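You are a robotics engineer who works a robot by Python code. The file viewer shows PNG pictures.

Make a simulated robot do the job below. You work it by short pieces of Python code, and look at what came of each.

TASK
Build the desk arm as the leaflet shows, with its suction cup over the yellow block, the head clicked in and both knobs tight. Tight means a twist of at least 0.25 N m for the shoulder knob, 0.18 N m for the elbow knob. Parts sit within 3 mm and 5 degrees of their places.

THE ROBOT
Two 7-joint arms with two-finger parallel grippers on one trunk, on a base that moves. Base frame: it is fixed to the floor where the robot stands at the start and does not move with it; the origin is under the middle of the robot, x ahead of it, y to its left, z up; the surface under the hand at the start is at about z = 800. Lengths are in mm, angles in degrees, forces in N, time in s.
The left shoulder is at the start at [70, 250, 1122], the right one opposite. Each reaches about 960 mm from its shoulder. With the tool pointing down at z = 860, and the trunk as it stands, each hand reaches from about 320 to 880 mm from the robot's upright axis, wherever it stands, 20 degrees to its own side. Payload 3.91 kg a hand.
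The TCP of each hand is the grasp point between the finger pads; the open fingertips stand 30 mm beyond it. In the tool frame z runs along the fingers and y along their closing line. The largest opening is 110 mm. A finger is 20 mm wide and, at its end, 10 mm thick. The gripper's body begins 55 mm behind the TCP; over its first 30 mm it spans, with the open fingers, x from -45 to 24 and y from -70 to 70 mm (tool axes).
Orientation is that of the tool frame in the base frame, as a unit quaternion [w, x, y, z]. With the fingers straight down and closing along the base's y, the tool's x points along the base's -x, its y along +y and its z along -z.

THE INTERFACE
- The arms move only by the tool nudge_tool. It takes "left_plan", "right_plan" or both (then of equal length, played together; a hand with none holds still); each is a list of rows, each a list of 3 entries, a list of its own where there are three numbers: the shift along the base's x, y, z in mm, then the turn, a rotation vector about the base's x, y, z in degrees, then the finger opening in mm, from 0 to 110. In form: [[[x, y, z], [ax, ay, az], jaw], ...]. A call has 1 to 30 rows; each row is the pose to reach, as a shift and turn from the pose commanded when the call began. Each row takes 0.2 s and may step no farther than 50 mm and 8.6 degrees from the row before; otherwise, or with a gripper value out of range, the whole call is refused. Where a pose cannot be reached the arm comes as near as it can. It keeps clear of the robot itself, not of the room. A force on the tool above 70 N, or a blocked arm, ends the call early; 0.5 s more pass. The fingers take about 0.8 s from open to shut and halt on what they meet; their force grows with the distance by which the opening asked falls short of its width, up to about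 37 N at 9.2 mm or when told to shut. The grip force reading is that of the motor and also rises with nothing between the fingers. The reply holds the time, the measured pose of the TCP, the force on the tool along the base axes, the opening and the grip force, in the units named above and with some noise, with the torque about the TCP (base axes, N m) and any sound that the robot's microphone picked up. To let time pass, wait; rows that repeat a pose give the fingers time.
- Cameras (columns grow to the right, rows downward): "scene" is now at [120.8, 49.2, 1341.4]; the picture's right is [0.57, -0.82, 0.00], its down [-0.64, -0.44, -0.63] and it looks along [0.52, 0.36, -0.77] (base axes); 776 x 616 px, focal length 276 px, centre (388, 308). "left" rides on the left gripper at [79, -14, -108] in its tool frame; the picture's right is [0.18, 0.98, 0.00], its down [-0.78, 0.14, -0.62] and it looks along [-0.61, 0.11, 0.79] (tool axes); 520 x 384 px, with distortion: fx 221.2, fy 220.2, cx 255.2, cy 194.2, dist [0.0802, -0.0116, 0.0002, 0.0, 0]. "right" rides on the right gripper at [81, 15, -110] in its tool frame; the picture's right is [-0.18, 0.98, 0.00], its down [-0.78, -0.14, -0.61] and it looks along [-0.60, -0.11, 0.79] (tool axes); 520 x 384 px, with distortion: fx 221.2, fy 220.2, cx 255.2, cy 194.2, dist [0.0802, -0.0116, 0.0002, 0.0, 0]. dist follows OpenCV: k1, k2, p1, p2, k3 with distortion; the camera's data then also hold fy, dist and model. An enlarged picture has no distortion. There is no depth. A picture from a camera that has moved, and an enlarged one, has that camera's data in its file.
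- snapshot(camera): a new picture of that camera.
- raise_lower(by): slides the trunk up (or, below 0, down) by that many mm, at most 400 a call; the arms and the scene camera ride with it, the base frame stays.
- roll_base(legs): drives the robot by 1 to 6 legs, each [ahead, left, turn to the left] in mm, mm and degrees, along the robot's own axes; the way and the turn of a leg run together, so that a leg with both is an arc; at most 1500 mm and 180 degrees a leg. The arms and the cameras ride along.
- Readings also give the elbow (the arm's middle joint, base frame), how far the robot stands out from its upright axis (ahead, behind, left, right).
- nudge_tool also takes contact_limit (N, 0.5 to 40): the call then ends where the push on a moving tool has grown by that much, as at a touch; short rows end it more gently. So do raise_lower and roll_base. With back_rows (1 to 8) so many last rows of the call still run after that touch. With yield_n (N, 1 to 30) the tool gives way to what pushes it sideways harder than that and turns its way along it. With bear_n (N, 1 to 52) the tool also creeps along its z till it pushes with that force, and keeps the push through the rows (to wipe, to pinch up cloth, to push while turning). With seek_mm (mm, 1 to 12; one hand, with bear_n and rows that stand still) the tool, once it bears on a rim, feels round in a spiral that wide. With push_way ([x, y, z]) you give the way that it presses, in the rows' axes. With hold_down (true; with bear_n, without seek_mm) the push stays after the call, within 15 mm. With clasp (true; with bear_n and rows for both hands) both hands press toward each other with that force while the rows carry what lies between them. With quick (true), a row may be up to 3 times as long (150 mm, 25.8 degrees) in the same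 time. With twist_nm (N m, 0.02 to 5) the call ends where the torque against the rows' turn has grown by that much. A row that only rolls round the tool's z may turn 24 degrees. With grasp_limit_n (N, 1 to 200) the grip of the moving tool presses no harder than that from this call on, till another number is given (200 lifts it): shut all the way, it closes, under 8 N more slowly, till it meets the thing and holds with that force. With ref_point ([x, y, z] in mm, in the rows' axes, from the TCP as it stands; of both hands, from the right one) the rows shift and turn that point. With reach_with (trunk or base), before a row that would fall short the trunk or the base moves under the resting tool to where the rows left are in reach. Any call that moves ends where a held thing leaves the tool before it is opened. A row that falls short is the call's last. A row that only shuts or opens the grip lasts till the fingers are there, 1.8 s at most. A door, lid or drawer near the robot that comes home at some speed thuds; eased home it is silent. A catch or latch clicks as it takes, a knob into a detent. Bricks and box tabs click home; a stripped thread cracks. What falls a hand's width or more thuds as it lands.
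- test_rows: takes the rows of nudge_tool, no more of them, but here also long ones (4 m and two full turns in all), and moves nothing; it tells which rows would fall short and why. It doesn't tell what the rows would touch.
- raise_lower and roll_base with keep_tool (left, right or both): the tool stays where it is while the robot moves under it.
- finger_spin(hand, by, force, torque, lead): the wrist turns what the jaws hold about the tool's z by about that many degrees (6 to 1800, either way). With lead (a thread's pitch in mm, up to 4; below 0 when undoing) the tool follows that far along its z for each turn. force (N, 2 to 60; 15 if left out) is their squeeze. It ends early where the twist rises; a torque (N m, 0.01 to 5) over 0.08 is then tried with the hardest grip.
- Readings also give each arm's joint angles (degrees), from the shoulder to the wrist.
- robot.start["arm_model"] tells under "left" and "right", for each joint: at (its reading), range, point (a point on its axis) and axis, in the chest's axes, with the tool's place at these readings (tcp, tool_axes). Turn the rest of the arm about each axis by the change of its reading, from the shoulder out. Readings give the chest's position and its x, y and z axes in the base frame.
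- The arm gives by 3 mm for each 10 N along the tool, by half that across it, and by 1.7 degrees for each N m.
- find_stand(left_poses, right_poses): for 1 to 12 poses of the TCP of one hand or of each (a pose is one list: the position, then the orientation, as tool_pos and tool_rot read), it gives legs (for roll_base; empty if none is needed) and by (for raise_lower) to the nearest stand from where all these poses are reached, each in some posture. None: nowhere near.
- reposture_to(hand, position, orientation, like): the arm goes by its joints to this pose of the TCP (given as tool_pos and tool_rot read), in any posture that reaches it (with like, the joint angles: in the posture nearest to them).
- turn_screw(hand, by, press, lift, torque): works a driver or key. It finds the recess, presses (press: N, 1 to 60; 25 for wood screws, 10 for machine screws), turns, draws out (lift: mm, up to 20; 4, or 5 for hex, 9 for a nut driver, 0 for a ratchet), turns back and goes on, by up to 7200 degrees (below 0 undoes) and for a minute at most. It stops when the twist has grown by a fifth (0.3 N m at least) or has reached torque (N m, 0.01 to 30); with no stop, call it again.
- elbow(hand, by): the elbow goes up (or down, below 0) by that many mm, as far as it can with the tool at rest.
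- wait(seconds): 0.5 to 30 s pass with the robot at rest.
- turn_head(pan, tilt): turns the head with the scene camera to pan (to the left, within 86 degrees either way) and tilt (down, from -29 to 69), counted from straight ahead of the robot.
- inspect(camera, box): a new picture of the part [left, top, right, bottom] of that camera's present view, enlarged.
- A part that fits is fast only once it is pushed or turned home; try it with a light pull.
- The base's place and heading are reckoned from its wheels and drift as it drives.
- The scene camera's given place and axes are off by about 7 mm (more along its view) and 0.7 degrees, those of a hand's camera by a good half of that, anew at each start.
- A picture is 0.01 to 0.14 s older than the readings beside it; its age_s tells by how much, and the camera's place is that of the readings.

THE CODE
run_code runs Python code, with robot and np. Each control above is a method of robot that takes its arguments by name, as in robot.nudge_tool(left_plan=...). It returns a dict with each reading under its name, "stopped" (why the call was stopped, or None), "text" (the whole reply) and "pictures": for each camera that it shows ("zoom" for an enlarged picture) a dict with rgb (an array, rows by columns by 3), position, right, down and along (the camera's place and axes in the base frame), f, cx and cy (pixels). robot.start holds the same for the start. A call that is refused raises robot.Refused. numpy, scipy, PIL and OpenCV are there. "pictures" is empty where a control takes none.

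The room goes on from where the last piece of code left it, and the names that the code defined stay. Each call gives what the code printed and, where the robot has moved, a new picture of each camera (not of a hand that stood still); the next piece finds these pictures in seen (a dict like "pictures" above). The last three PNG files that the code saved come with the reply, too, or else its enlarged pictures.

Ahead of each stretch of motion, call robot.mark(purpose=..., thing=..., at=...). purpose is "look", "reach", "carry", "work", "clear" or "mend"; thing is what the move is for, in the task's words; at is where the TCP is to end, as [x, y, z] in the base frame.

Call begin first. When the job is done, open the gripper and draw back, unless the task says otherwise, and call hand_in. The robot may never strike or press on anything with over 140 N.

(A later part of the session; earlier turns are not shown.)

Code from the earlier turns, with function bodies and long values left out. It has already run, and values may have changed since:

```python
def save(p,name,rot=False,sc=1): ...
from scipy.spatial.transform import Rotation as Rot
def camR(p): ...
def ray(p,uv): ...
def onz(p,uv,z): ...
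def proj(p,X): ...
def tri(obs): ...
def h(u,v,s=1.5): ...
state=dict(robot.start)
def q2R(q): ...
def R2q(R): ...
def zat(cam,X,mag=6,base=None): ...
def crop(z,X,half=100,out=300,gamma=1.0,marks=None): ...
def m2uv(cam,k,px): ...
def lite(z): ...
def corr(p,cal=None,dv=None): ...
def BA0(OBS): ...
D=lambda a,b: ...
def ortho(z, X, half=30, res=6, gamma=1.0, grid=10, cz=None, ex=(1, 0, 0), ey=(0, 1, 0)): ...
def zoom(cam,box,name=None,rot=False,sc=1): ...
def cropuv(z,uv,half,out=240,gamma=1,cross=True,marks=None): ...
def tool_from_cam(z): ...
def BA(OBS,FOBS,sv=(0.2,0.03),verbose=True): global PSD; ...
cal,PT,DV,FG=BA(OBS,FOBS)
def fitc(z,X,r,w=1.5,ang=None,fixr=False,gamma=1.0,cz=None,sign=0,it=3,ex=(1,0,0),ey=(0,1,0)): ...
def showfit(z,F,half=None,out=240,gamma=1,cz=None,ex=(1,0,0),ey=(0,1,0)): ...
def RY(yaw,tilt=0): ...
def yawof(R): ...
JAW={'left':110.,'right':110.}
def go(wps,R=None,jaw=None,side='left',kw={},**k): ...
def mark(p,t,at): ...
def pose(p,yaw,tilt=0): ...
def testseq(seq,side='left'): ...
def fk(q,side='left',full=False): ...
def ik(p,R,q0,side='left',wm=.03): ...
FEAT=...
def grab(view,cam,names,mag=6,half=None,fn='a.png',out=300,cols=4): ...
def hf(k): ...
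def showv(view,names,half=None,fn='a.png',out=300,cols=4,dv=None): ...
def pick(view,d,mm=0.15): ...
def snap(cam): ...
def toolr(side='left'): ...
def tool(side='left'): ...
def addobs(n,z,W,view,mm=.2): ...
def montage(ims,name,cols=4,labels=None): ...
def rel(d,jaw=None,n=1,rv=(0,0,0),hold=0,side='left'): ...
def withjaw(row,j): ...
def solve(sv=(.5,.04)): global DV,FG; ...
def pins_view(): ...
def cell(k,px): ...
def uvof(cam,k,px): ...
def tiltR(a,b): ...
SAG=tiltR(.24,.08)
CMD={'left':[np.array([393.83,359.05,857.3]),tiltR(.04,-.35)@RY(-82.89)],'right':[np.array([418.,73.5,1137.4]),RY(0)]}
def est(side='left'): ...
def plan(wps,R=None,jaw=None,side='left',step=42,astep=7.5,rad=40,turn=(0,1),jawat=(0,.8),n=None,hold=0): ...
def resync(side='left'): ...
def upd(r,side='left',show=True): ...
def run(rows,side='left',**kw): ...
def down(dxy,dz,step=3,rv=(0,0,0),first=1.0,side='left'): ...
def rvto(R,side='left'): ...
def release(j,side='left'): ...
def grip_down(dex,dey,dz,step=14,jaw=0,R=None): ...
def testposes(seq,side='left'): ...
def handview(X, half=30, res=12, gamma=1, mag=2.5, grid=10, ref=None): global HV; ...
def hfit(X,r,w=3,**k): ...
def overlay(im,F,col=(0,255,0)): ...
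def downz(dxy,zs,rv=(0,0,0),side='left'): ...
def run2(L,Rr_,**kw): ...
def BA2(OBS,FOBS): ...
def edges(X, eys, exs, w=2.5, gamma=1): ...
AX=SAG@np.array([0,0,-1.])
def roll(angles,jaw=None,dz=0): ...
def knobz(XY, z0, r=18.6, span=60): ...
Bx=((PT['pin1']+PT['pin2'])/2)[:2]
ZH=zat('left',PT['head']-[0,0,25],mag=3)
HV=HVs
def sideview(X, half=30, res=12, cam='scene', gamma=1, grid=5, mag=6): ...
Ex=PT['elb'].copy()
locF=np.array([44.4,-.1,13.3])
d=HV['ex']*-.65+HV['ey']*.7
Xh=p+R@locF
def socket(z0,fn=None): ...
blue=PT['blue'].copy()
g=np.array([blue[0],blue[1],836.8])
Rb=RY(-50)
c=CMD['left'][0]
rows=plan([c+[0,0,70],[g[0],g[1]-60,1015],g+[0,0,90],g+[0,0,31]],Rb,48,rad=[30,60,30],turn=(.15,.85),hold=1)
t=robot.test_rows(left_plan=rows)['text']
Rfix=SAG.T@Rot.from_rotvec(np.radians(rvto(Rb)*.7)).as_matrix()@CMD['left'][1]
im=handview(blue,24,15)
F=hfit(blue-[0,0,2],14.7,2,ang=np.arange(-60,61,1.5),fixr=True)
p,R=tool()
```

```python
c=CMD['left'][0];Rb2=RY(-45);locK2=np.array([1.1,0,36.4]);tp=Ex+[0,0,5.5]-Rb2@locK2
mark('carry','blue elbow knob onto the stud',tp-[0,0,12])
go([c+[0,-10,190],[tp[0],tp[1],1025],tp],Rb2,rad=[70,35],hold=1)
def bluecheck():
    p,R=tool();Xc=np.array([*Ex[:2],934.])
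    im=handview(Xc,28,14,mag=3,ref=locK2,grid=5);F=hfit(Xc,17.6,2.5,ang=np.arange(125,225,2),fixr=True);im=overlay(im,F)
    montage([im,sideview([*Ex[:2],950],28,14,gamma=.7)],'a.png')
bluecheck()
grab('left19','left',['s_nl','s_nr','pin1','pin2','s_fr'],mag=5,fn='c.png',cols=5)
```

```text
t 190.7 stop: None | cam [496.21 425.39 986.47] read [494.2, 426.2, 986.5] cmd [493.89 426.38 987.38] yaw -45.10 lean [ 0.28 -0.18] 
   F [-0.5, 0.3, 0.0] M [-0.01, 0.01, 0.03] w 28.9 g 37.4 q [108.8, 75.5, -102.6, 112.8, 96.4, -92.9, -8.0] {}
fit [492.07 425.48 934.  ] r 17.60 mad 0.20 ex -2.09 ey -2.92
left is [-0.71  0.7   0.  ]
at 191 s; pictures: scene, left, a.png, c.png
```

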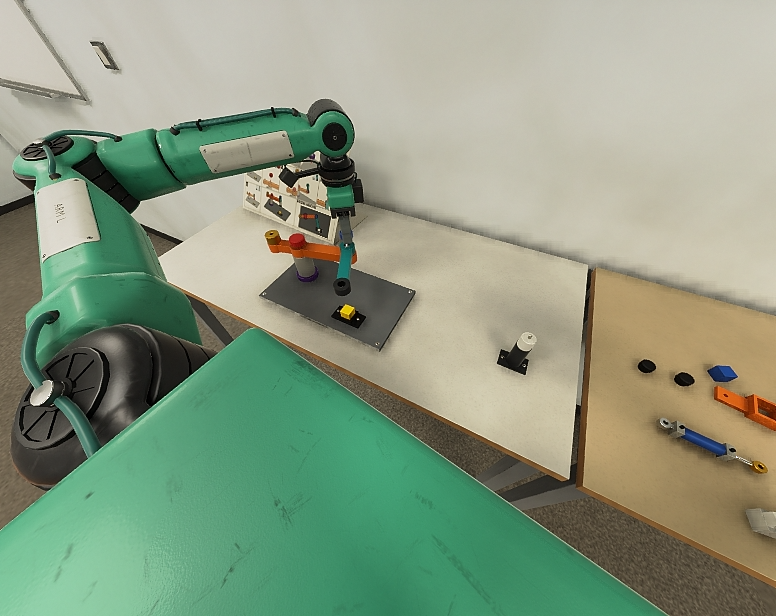

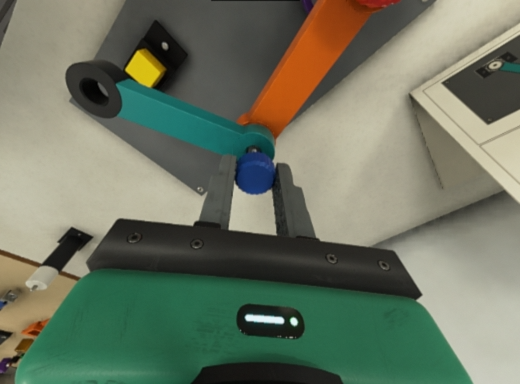

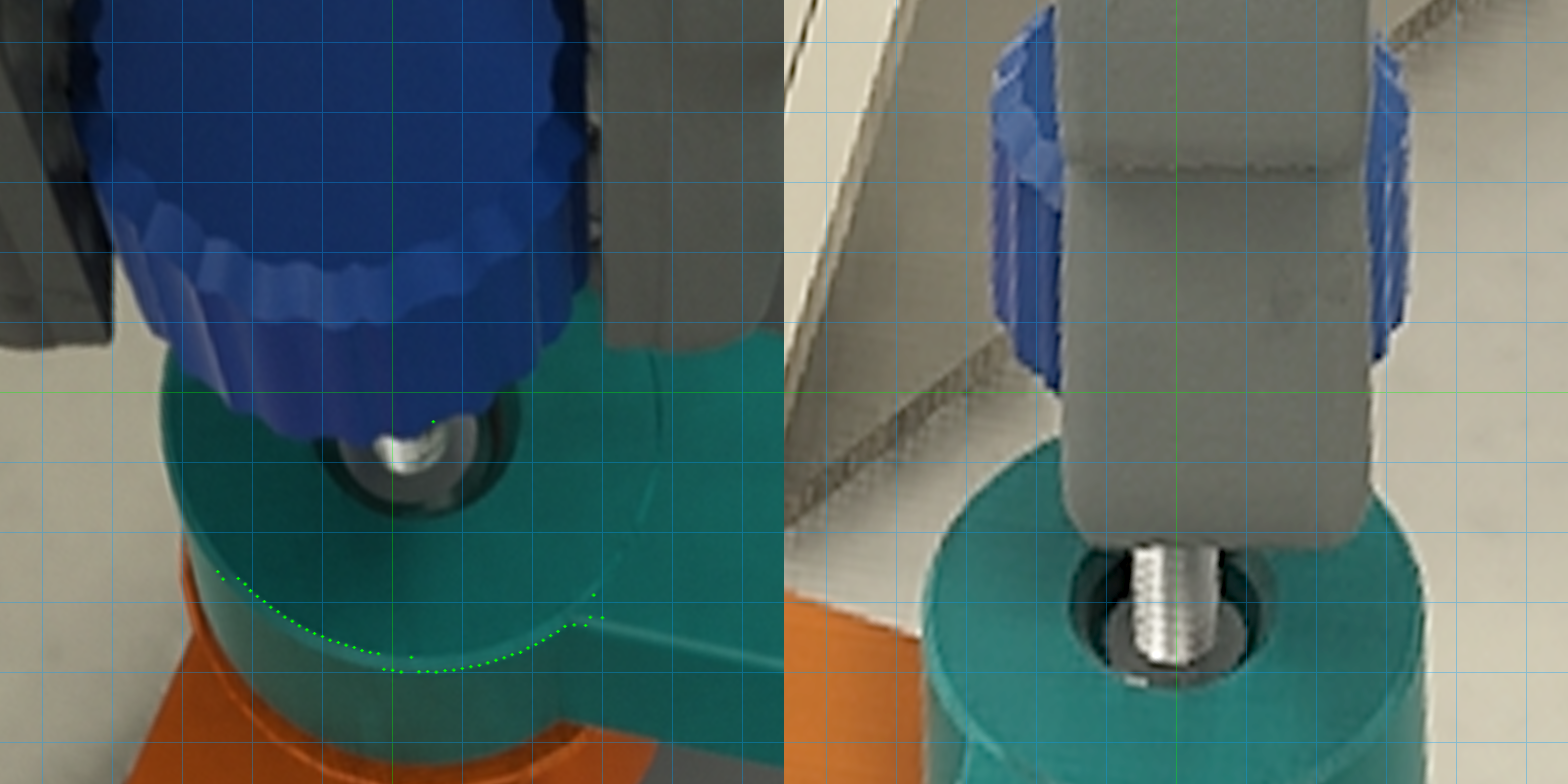

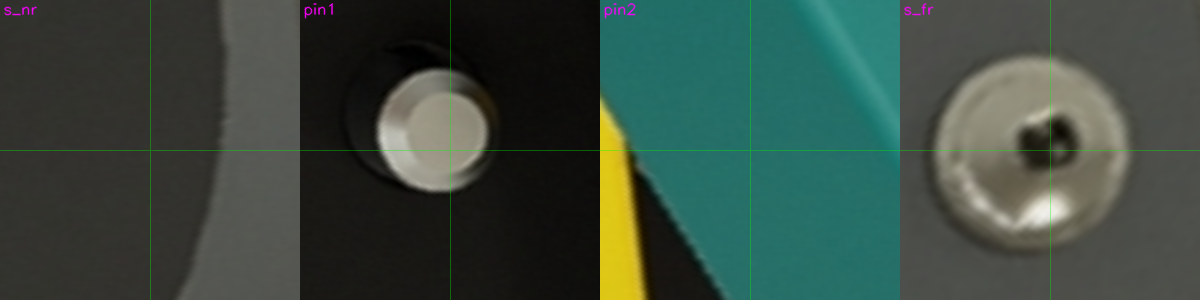

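```python
d=(HV['ex']*-1.85+HV['ey']*-.95)*.85
r=run(downz(d,[1,2.2,2.2]))
bluecheck()
```

```text
t 191.4 stop: None | cam [494.18 425.19 984.21] read [493.0, 426.9, 985.6] cmd [492.21 426.93 985.18] yaw -45.03 lean [ 0.29 -0.22] 
   F [-0.1, -0.2, -0.5] M [0.01, -0.02, 0.0] w 28.9 g 36.1 q [108.5, 75.8, -102.6, 113.2, 96.1, -92.7, -8.1] {}
fit [492.37 424.22 934.  ] r 17.60 mad 0.29 ex 0.28 ey -2.00
left is [-0.71  0.7   0.  ]
at 191 s; pictures: scene, a.png
```

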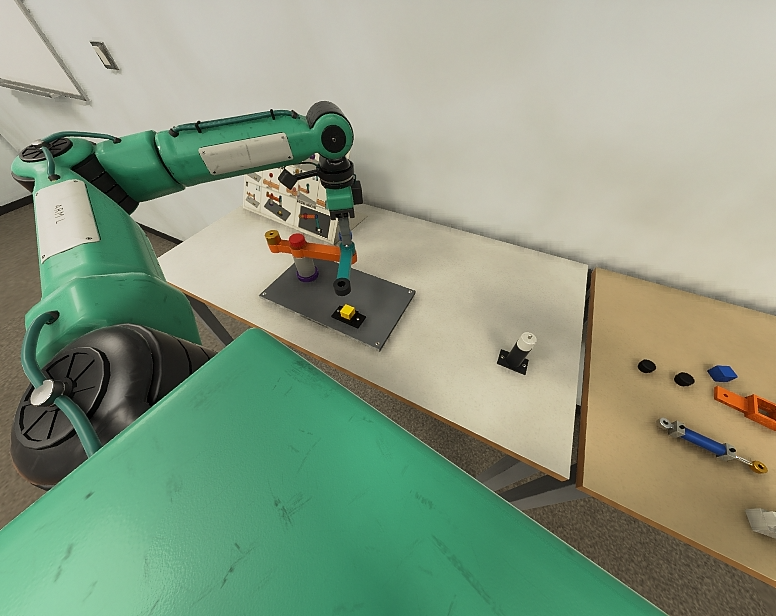

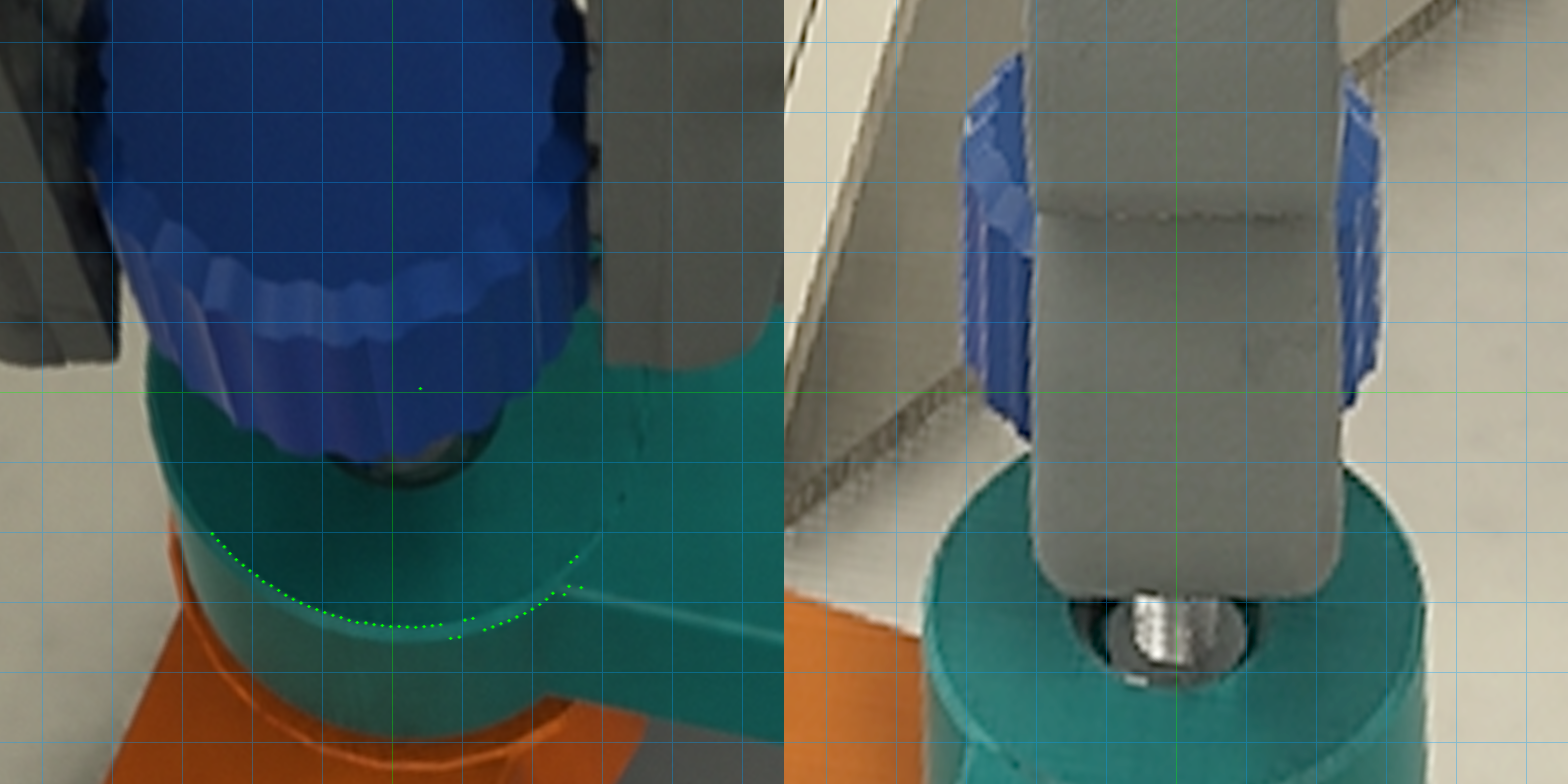

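```python
d=HV['ex']*.3+HV['ey']*.1
r=run(downz(d,list(np.arange(1.5,17,1.5))),contact_limit=4)
p,R=tool()
im2=handview(p-[0,0,15.4],24,15,ref=locK2);F=hfit(p-[0,0,17.4],14.7,2,ang=np.arange(-60,61,1.5),fixr=True);print(R.T@(F['X']-p))
montage([overlay(im2,F),sideview([*Ex[:2],945],24,15,gamma=.7)],'a.png');montage([socket(928)],'b.png')
```

```text
t 193.7 stop: stopped in row 9 (left hand): the force on the tool changed by as much as was asked; the commanded pose now lies on the row's line, as far along as the tool got | cam [493.5  425.92 974.26] read [494.7, 425.8, 974.9] cmd [492.49 426.78 968.68] yaw -44.92 lean [ 0.2  -0.16] 
   F [-0.6, 0.6, 0.7] M [0.01, 0.03, -0.01] w 28.9 g 37.0 q [107.4, 75.8, -102.9, 113.3, 95.4, -91.7, -8.0] {'stopped in row 9 (left hand)': "the force on the tool changed by as much as was asked; the commanded pose now lies on the row's line, as far along as the tool got"}
fit [492.74 426.58 956.86] r 14.70 mad 0.17 ex -0.08 ey -0.08
[ 1.09 -0.08 17.4 ]
left is [-0.71  0.7   0.  ]
socket [393.2  359.42 928.  ] r 17.95 mad 0.09 along -0.76 left 0.44
socket [393.   359.31 928.  ] r 8.46 mad 0.16 along -0.97 left 0.53
at 194 s; pictures: scene, left, a.png, b.png
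```

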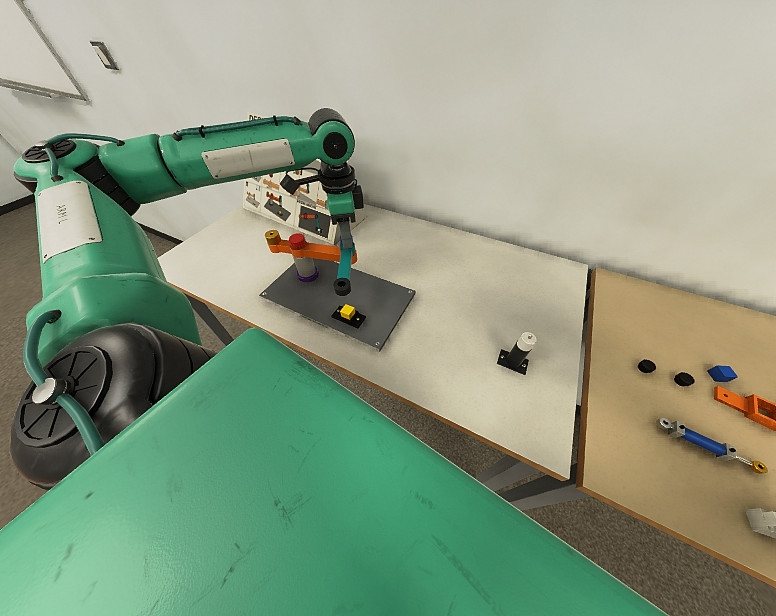

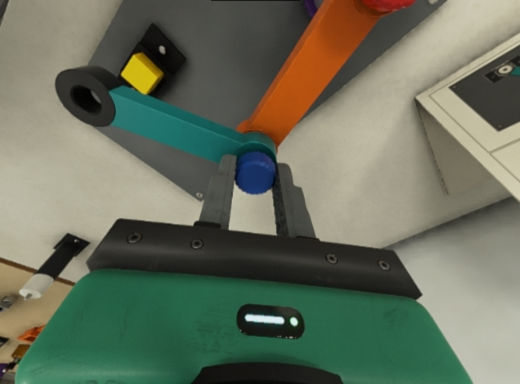

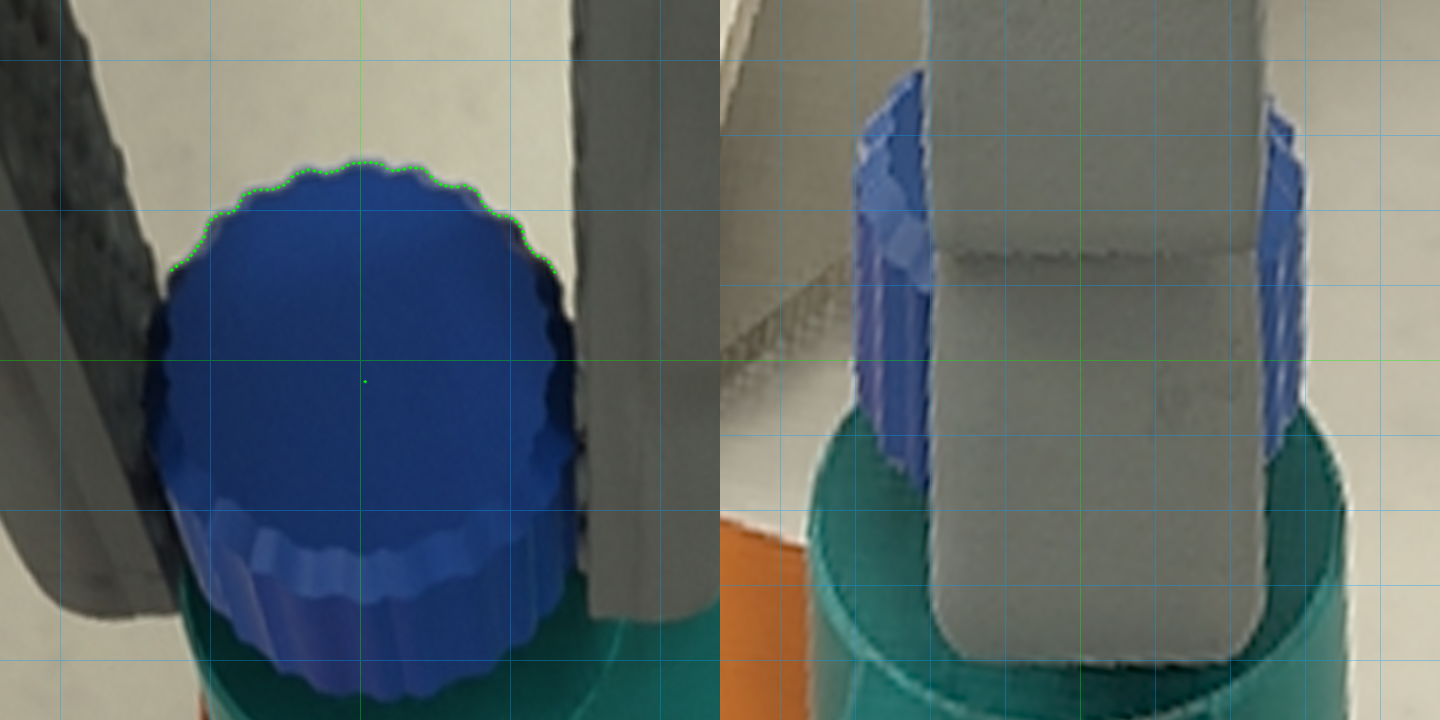

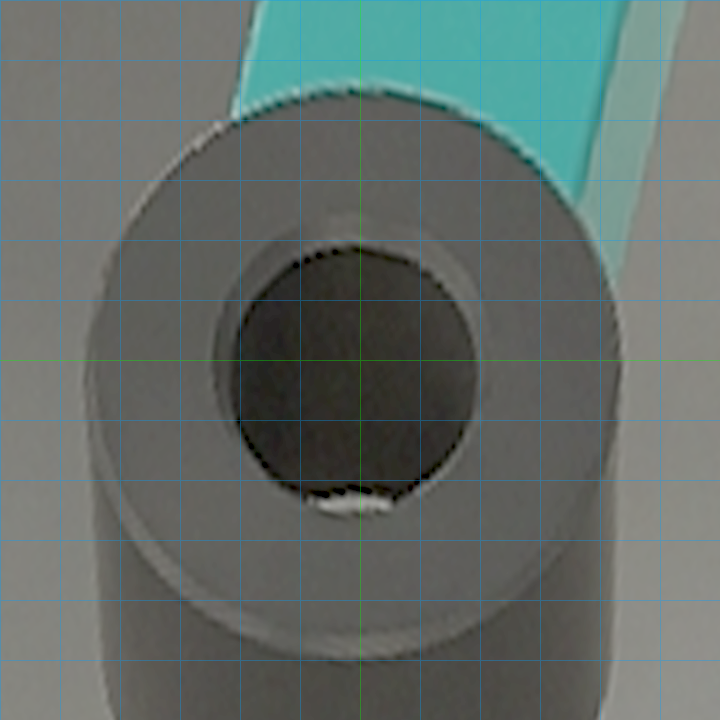

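```python
mark('work','blue elbow knob',[*Ex[:2],971])
p,R=tool();rp=R@np.array([1.1,0,0]);rp[2]=0
r=run(roll([8,22,40,58,76,94,112,126,136,140]),bear_n=4,twist_nm=.12,ref_point=[float(a) for a in rp])
if not r['stopped']:
    p,R=tool();im2=handview(p-[0,0,15.4],24,15,ref=np.array([0,0,22.]));F=hfit(p-[0,0,17.4],14.7,2,ang=np.arange(-60,61,1.5),fixr=True);rp=(F['X']-HV['C'])*[1,1,0];print(rp)
    rows=[[[0,0,.6],[0,0,0],0.],[[0,0,.6],[0,0,0],38.]]+[[[float(rp[0]),float(rp[1]),.6],[float(x) for x in -AX*a],38.] for a in [8,24,44,64,84,104,124,144,164,184,204,220,230]]
    r=run(rows+[rows[-1]])
    p,R=tool();im2=handview(p-[0,0,15.4],24,15,ref=np.array([0,0,22.]));F=hfit(p-[0,0,17.4],14.7,2,ang=np.arange(-90,91,1.5))
    montage([overlay(im2,F),sideview([*Ex[:2],945],24,15,gamma=.7)],'a.png');knobz(Ex[:2],956.5,14.7)
```

```text
t 196.1 stop: None | cam [492.53 426.83 974.72] read [491.9, 425.9, 974.3] cmd [494.1  425.86 974.58] yaw 175.09 lean [-0.3   0.01] 
   F [-2.3, 1.7, 4.7] M [0.02, 0.04, 0.03] w 28.9 g 36.9 q [99.0, 76.1, -93.3, 113.2, 94.2, -94.3, -147.8] {}
fit [493.34 426.8  957.32] r 14.70 mad 0.17 ex -0.93 ey -0.05
[ 0.93 -0.03 -0.  ]
t 199.6 stop: None | cam [493.61 425.07 972.37] read [493.4, 425.4, 973.5] cmd [493.15 426.33 975.11] yaw 45.24 lean [0.33 0.44] 
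   F [0.0, 0.2, -0.4] M [0.02, 0.04, -0.01] w 37.7 g 0.1 q [101.1, 76.2, -95.7, 113.8, 93.7, -93.4, 82.8] {}
fit [494.11 426.55 954.97] r 14.98 mad 0.18 ex 1.20 ey 0.65
left is [-0.71  0.7   0.  ]
knob rim z 957.78 side 0.48 mad 0.22
at 200 s; pictures: scene, left, a.png
```

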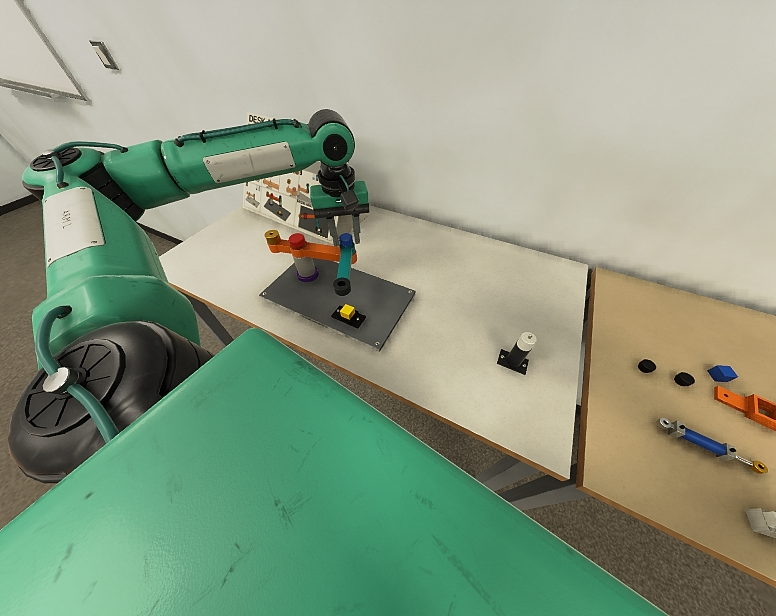

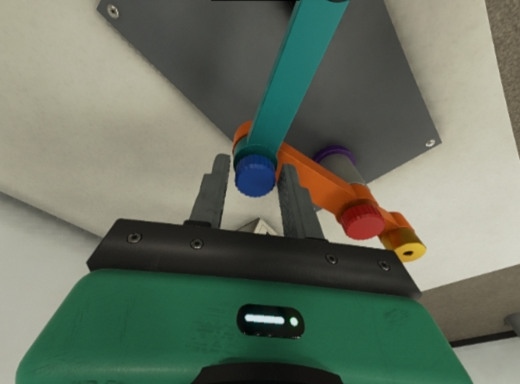

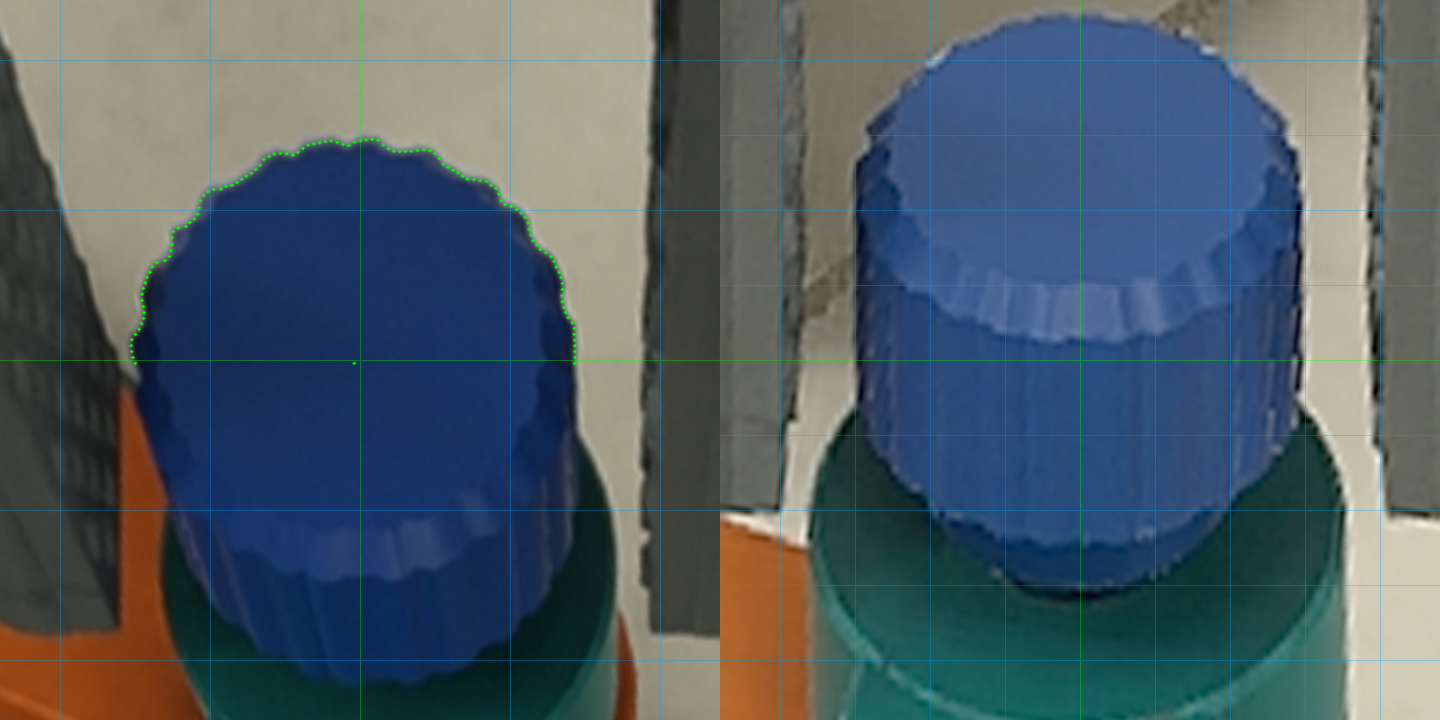

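```python
r=robot.finger_spin(hand='left',by=1440,lead=1.0,force=10);upd(r);resync();JAW['left']=r['left_width'];print(r['text'][-200:])
knobz(Ex[:2],955,14.7)
montage([sideview([*Ex[:2],945],24,15,gamma=.7),socket(933)],'a.png');save(zat('scene',[440,430,900]),'b.png')
```

```text
t 247.7 stop: it turns too hard, or the strokes slip, at about 0.44 N m | cam [492.97 426.17 972.74] read [492.2, 426.5, 973.5] cmd [493.15 426.33 975.11] yaw -26.74 lean [ 0.97 -0.05] 
   F [0.6, 0.0, 0.0] M [0.0, 0.02, 0.02] w 44.2 g 0.1 q [52.8, 70.4, -38.5, 113.9, 84.6, -108.3, 10.3] {'left_mean force': [-0.31, 0.36, 0.13], 'right_mean force': [-0.19, 0.02, -0.02], 'fingers rolled': 970.0, 'strokes': 9}
[1.0, -0.0001, -0.0029], [0.0001, 1.0, -0.0002], [0.0029, 0.0002, 1.0]]
head pan, tilt: [34.8, 50.5]
fingers rolled: 970.0
strokes: 9
stopped: it turns too hard, or the strokes slip, at about 0.44 N m
knob rim z 955.06 side -0.18 mad 0.26
left is [-0.71  0.7   0.  ]
socket [394.32 361.   933.  ] r 18.02 mad 0.06 along 1.16 left 0.65
socket [394.4  361.06 933.  ] r 8.33 mad 0.03 along 1.26 left 0.63
at 248 s; pictures: scene, left, a.png, b.png
```

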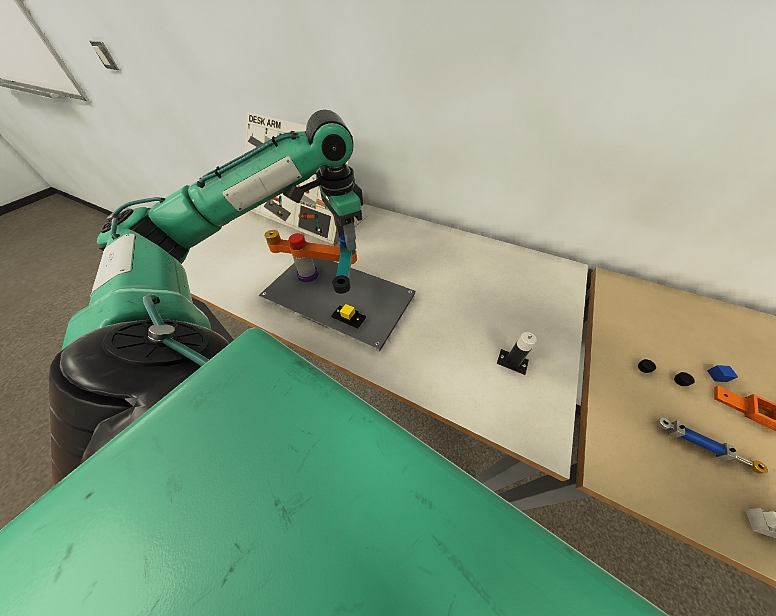

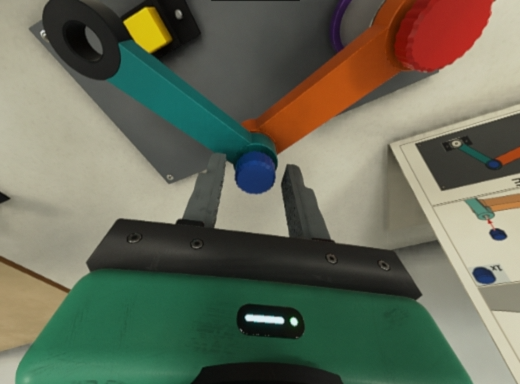

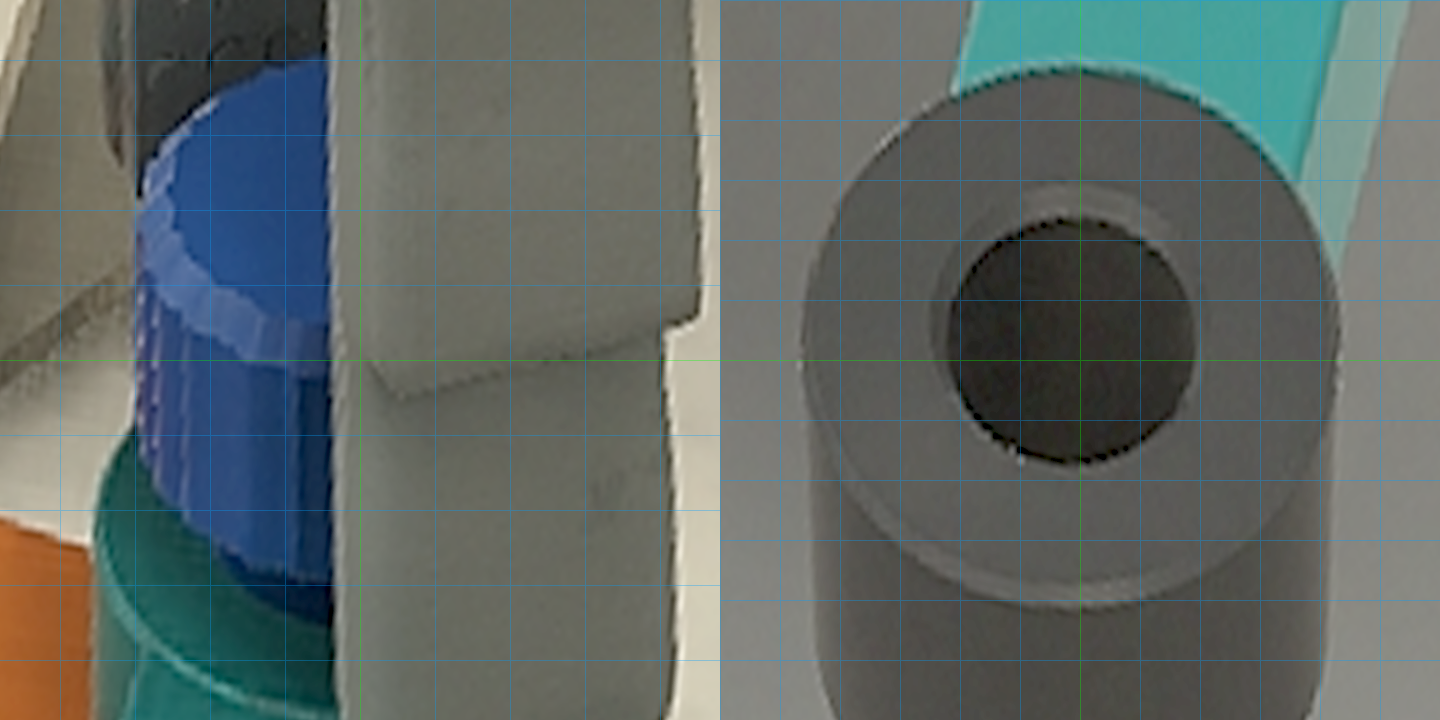

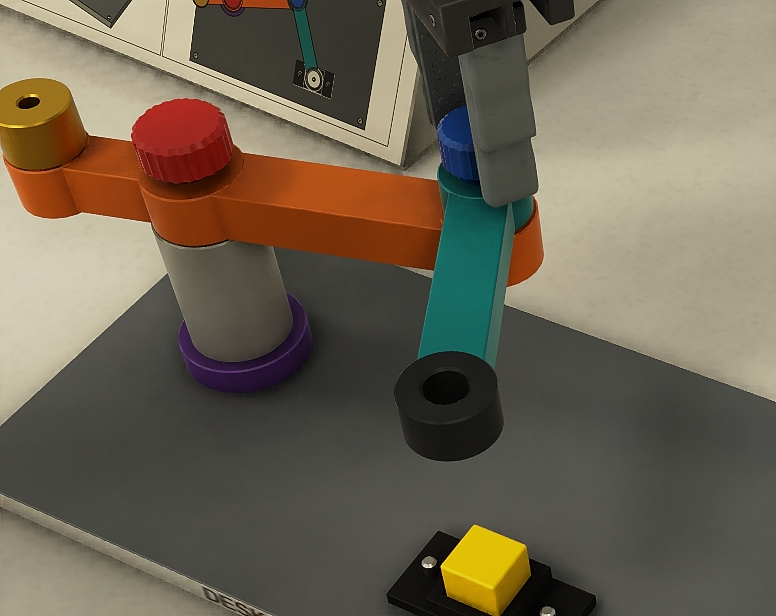

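```python
print(state['left_elbow'])
PT['sock']=np.array([393.6,360.2,934.]);FEAT['sock']=dict(r=10,gamma=.5)
grab('left20','left',['sock','pin1','s_fr','s_nr'],mag=4,fn='a.png');grab('scene20','scene',['sock','pin1','pin2','s_nr'],fn='b.png')
solve((.9,.04));hd=PT['head'].copy();print(hd,PSD['head'],(PT['hs1']+PT['hs2'])/2)
def sv(z,X,half,res,gamma=1):
    o=corr(z)['position'];u=(np.array(X)-o)*[1,1,0];u/=np.linalg.norm(u);l=np.array([-u[1],u[0],0]);return ortho(z,X,half,res,gamma,grid=5,ex=(0,0,1),ey=l)
montage([sv(ZH,[*hd[:2],880],35,10,.7),sv(zat('right',hd-[0,0,20]),[*hd[:2],880],35,10,.7)],'c.png')
qc=np.array(state['left_joint angles'])
qa,e=ik(np.array([493,426,1040.]),RY(-27),qc,wm=0);print(qa,e)
qb,e=ik(np.array([506,-8,990.]),RY(-40),np.array([105,18,-105,103,100,-81,45.]));print(qb,e)
for t in np.linspace(0,1,9):
    P,RR,pts=fk(qa+(qb-qa)*t,full=True);print(P.round(0),RR[:,2],pts[3].round(0))
```

```text
[196.9, 622.9, 1043.3]
rms obs 0.34596641497278513 fing 0.4395563814375498 fg [ 9.7   0.6  30.47]
scene [-0.21  3.91 -5.21  0.21 -0.35  0.45] +- [0.86 0.93 1.11 0.06 0.06 0.06]
left [  0.25  -3.42 -11.91   0.01  -0.     0.37] +- [0.24 0.53 0.77 0.06 0.05 0.06]
right [ 0.32 -2.75 -3.48 -0.11  0.2  -0.06] +- [0.3  0.58 0.88 0.07 0.07 0.06]
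worst [('red', 'left7', np.float64(1.8)), ('red', 'left5', np.float64(1.5)), ('s_fl', 'left5', np.float64(1.2)), ('nh2', 'scene3', np.float64(1.1)), ('red', 'left1', np.float64(1.0))]
[506.49  -8.69 904.06] [0.66 0.54 0.98] [506.41  -8.68 805.06]
[  67.79   69.7   -45.63  110.68   91.11 -114.45   11.28] 4.755149762686949e-13
[105.23  18.27 -98.45 103.35 103.31 -83.22  43.23] 0.0015997929383589822
[ 493.  426. 1040.] [-0.  0. -1.] [ 216.  619. 1077.]
[ 518.  365. 1030.] [ 0.   -0.06 -1.  ] [ 259.  599. 1074.]
[ 536.  302. 1025.] [-0.   -0.11 -0.99] [ 300.  574. 1079.]
[ 545.  239. 1022.] [-0.01 -0.14 -0.99] [ 337.  545. 1091.]
[ 546.  178. 1020.] [-0.02 -0.14 -0.99] [ 371.  513. 1109.]
[ 541.  121. 1017.] [-0.03 -0.13 -0.99] [ 399.  477. 1132.]
[ 531.   70. 1011.] [-0.03 -0.1  -0.99] [ 421.  438. 1159.]
[ 519.   27. 1002.] [-0.02 -0.06 -1.  ] [ 436.  397. 1188.]
[506.  -8. 990.] [ 0. -0. -1.] [ 443.  355. 1219.]
at 248 s; pictures: a.png, b.png, c.png
```

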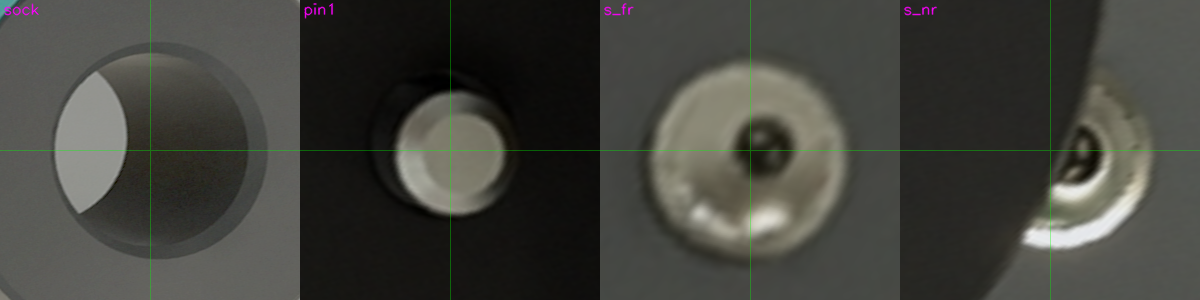

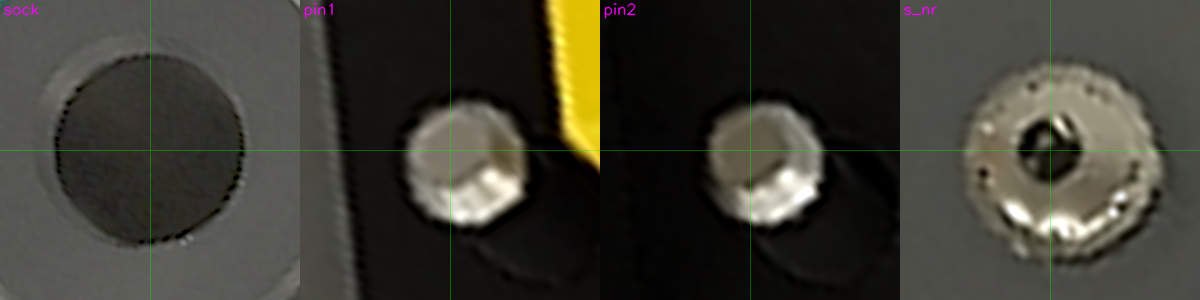

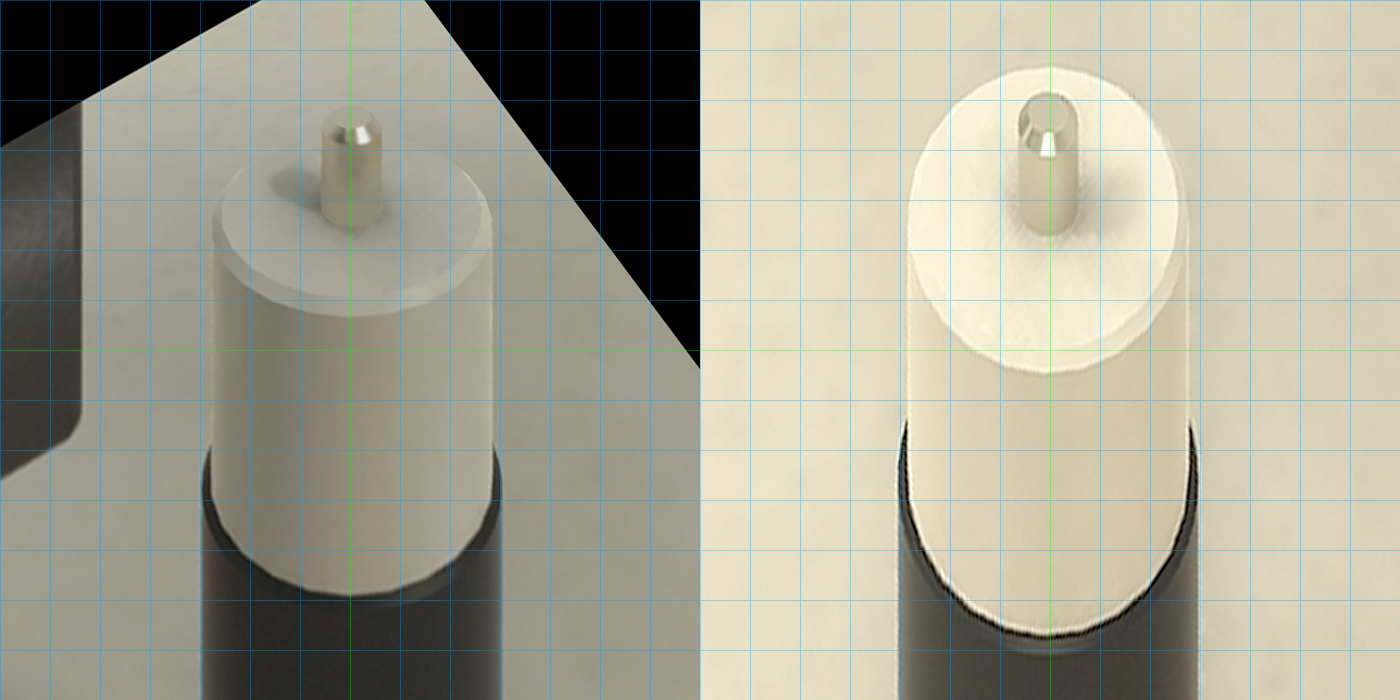

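```python
pick('left20',dict(sock=(159,150),pin1=(463,153),s_fr=(764,146)));pick('scene20',dict(sock=(143,142,.3),pin1=(451,148),pin2=(748,148),s_nr=(1047,151)))
c=CMD['left'][0];Rh=RY(-41);tp=np.array([hd[0],hd[1],960.])
qb,e=ik(tp,Rh,np.array([105,18,-105,103,100,-81,45.]));print(qb)
mark('clear','blue elbow knob',c+[0,0,52])
go([c+[0,0,52]],None,48,step=20,jawat=(0,.5))
qa=np.array(state['left_joint angles']);print([fk(qa+(qb-qa)*t)[0].round(0) for t in np.linspace(0,1,7)])
mark('reach','suction head',[hd[0],hd[1],902.5])
r=robot.reposture_to(hand='left',position=[float(a) for a in tp],orientation=[float(a) for a in R2q(SAG@Rh)],like=[float(a) for a in qb]);CMD['left']=[tp,SAG@Rh];upd(r);print(state['left_elbow'])
Xt=np.array([*hd[:2],893.]);im=handview(Xt,24,15,mag=3);F=hfit(Xt,14,3,ang=np.arange(-100,101,2));montage([overlay(im,F)],'a.png')
```

```text
[101.92  18.13 -99.09 103.72  99.82 -82.14  43.02]
t 248.9 stop: None | cam [ 492.33  425.81 1025.6 ] read [492.1, 426.5, 1024.6] cmd [ 492.59  426.33 1025.12] yaw -26.67 lean [ 0.93 -0.07] 
   F [0.1, 0.6, 0.4] M [0.0, -0.01, -0.01] w 48.1 g 0.1 q [68.4, 71.8, -48.8, 112.6, 91.0, -110.6, 11.7] {}
[array([ 488.,  423., 1028.]), array([ 520.,  343., 1012.]), array([ 539.,  260., 1003.]), array([544., 178., 997.]), array([537., 104., 989.]), array([523.,  40., 977.]), array([506., -10., 960.])]
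t 252.3 stop: None | cam [505.62  -8.86 960.13] read [506.0, -8.5, 959.6] cmd [506.49  -8.69 960.  ] yaw -40.78 lean [ 0.14 -0.09] 
   F [0.0, -0.2, 0.3] M [0.01, -0.01, 0.01] w 48.1 g 0.2 q [101.2, 18.4, -97.8, 104.5, 98.8, -83.1, 44.2] {}
[447.0, 356.7, 1190.9]
fit [506.    -9.37 893.  ] r 14.07 mad 0.05 ex 0.54 ey -0.15
at 252 s; pictures: scene, left, a.png
```

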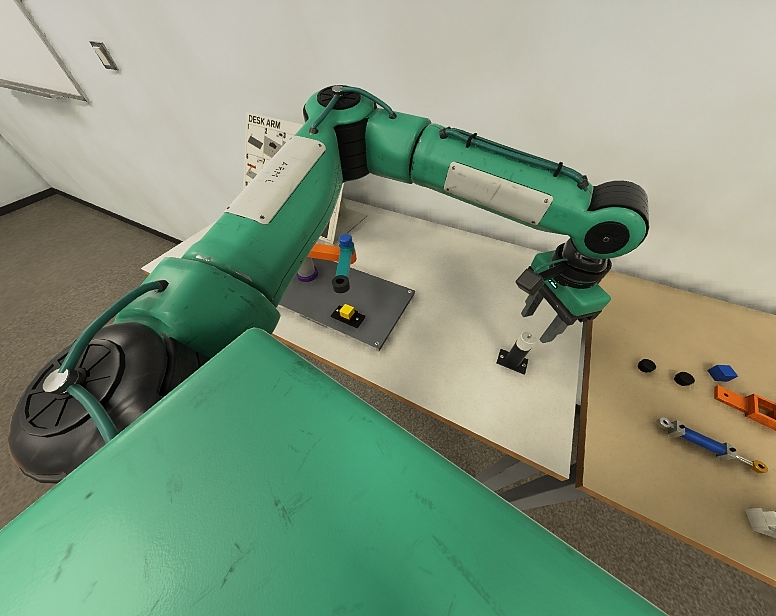

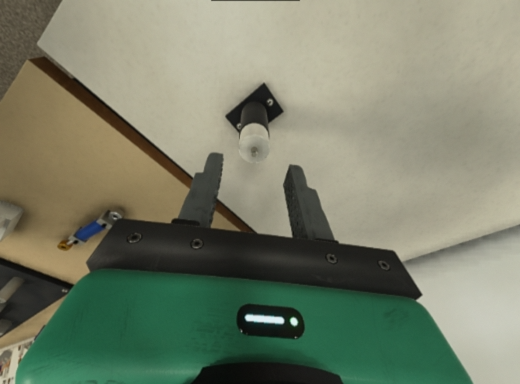

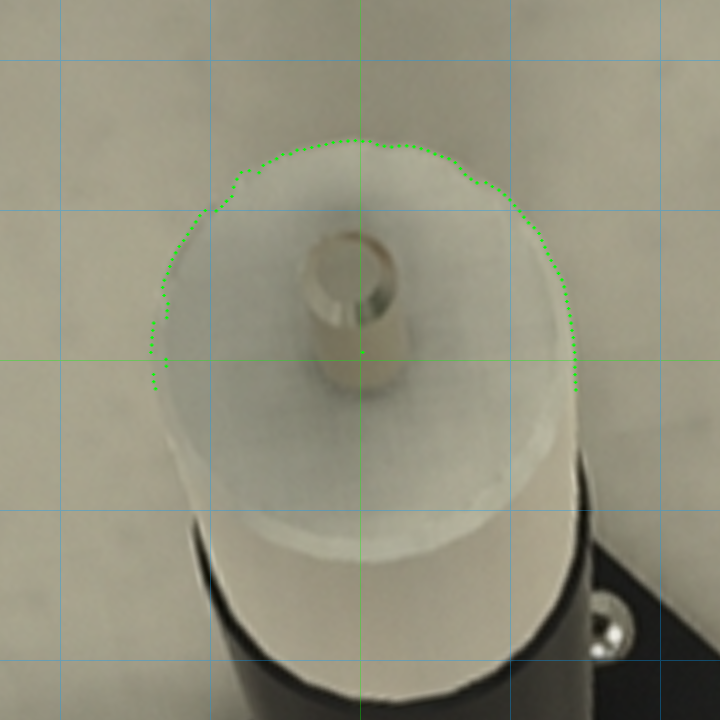

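```python
grip_down(.4,-.1,57.3,step=20)
p,R=tool();im=handview(Xt,24,15,mag=3,ref=np.array([0,0,20.]));F=hfit(np.array([*hd[:2],868.5]),14,2,ang=np.arange(135,226,2),fixr=True);montage([overlay(im,F),sideview([*hd[:2],880],24,15,cam='right',gamma=.8)],'a.png');print(R.T@(F['X']-p));RgH=R;zgH=est()[0][2]
```

```text
t 254.3 stop: None | cam [507.46  -9.58 902.85] read [507.9, -8.6, 902.5] cmd [506.72  -9.03 902.7 ] yaw -41.01 lean [0.14 0.16] 
   F [0.1, -0.4, -0.5] M [0.02, 0.04, -0.01] w 26.7 g 36.8 q [96.3, 17.8, -100.8, 104.2, 93.4, -79.9, 44.7] {'left_mean force': [0.08, -0.04, -0.15], 'right_mean force': [0.03, 0.04, -0.04]}
fit [507.53  -9.29 868.5 ] r 14.00 mad 0.03 ex -0.14 ey 0.19
left is [-0.81  0.59  0.  ]
[ 0.14  0.14 34.35]
at 254 s; pictures: scene, left, a.png
```

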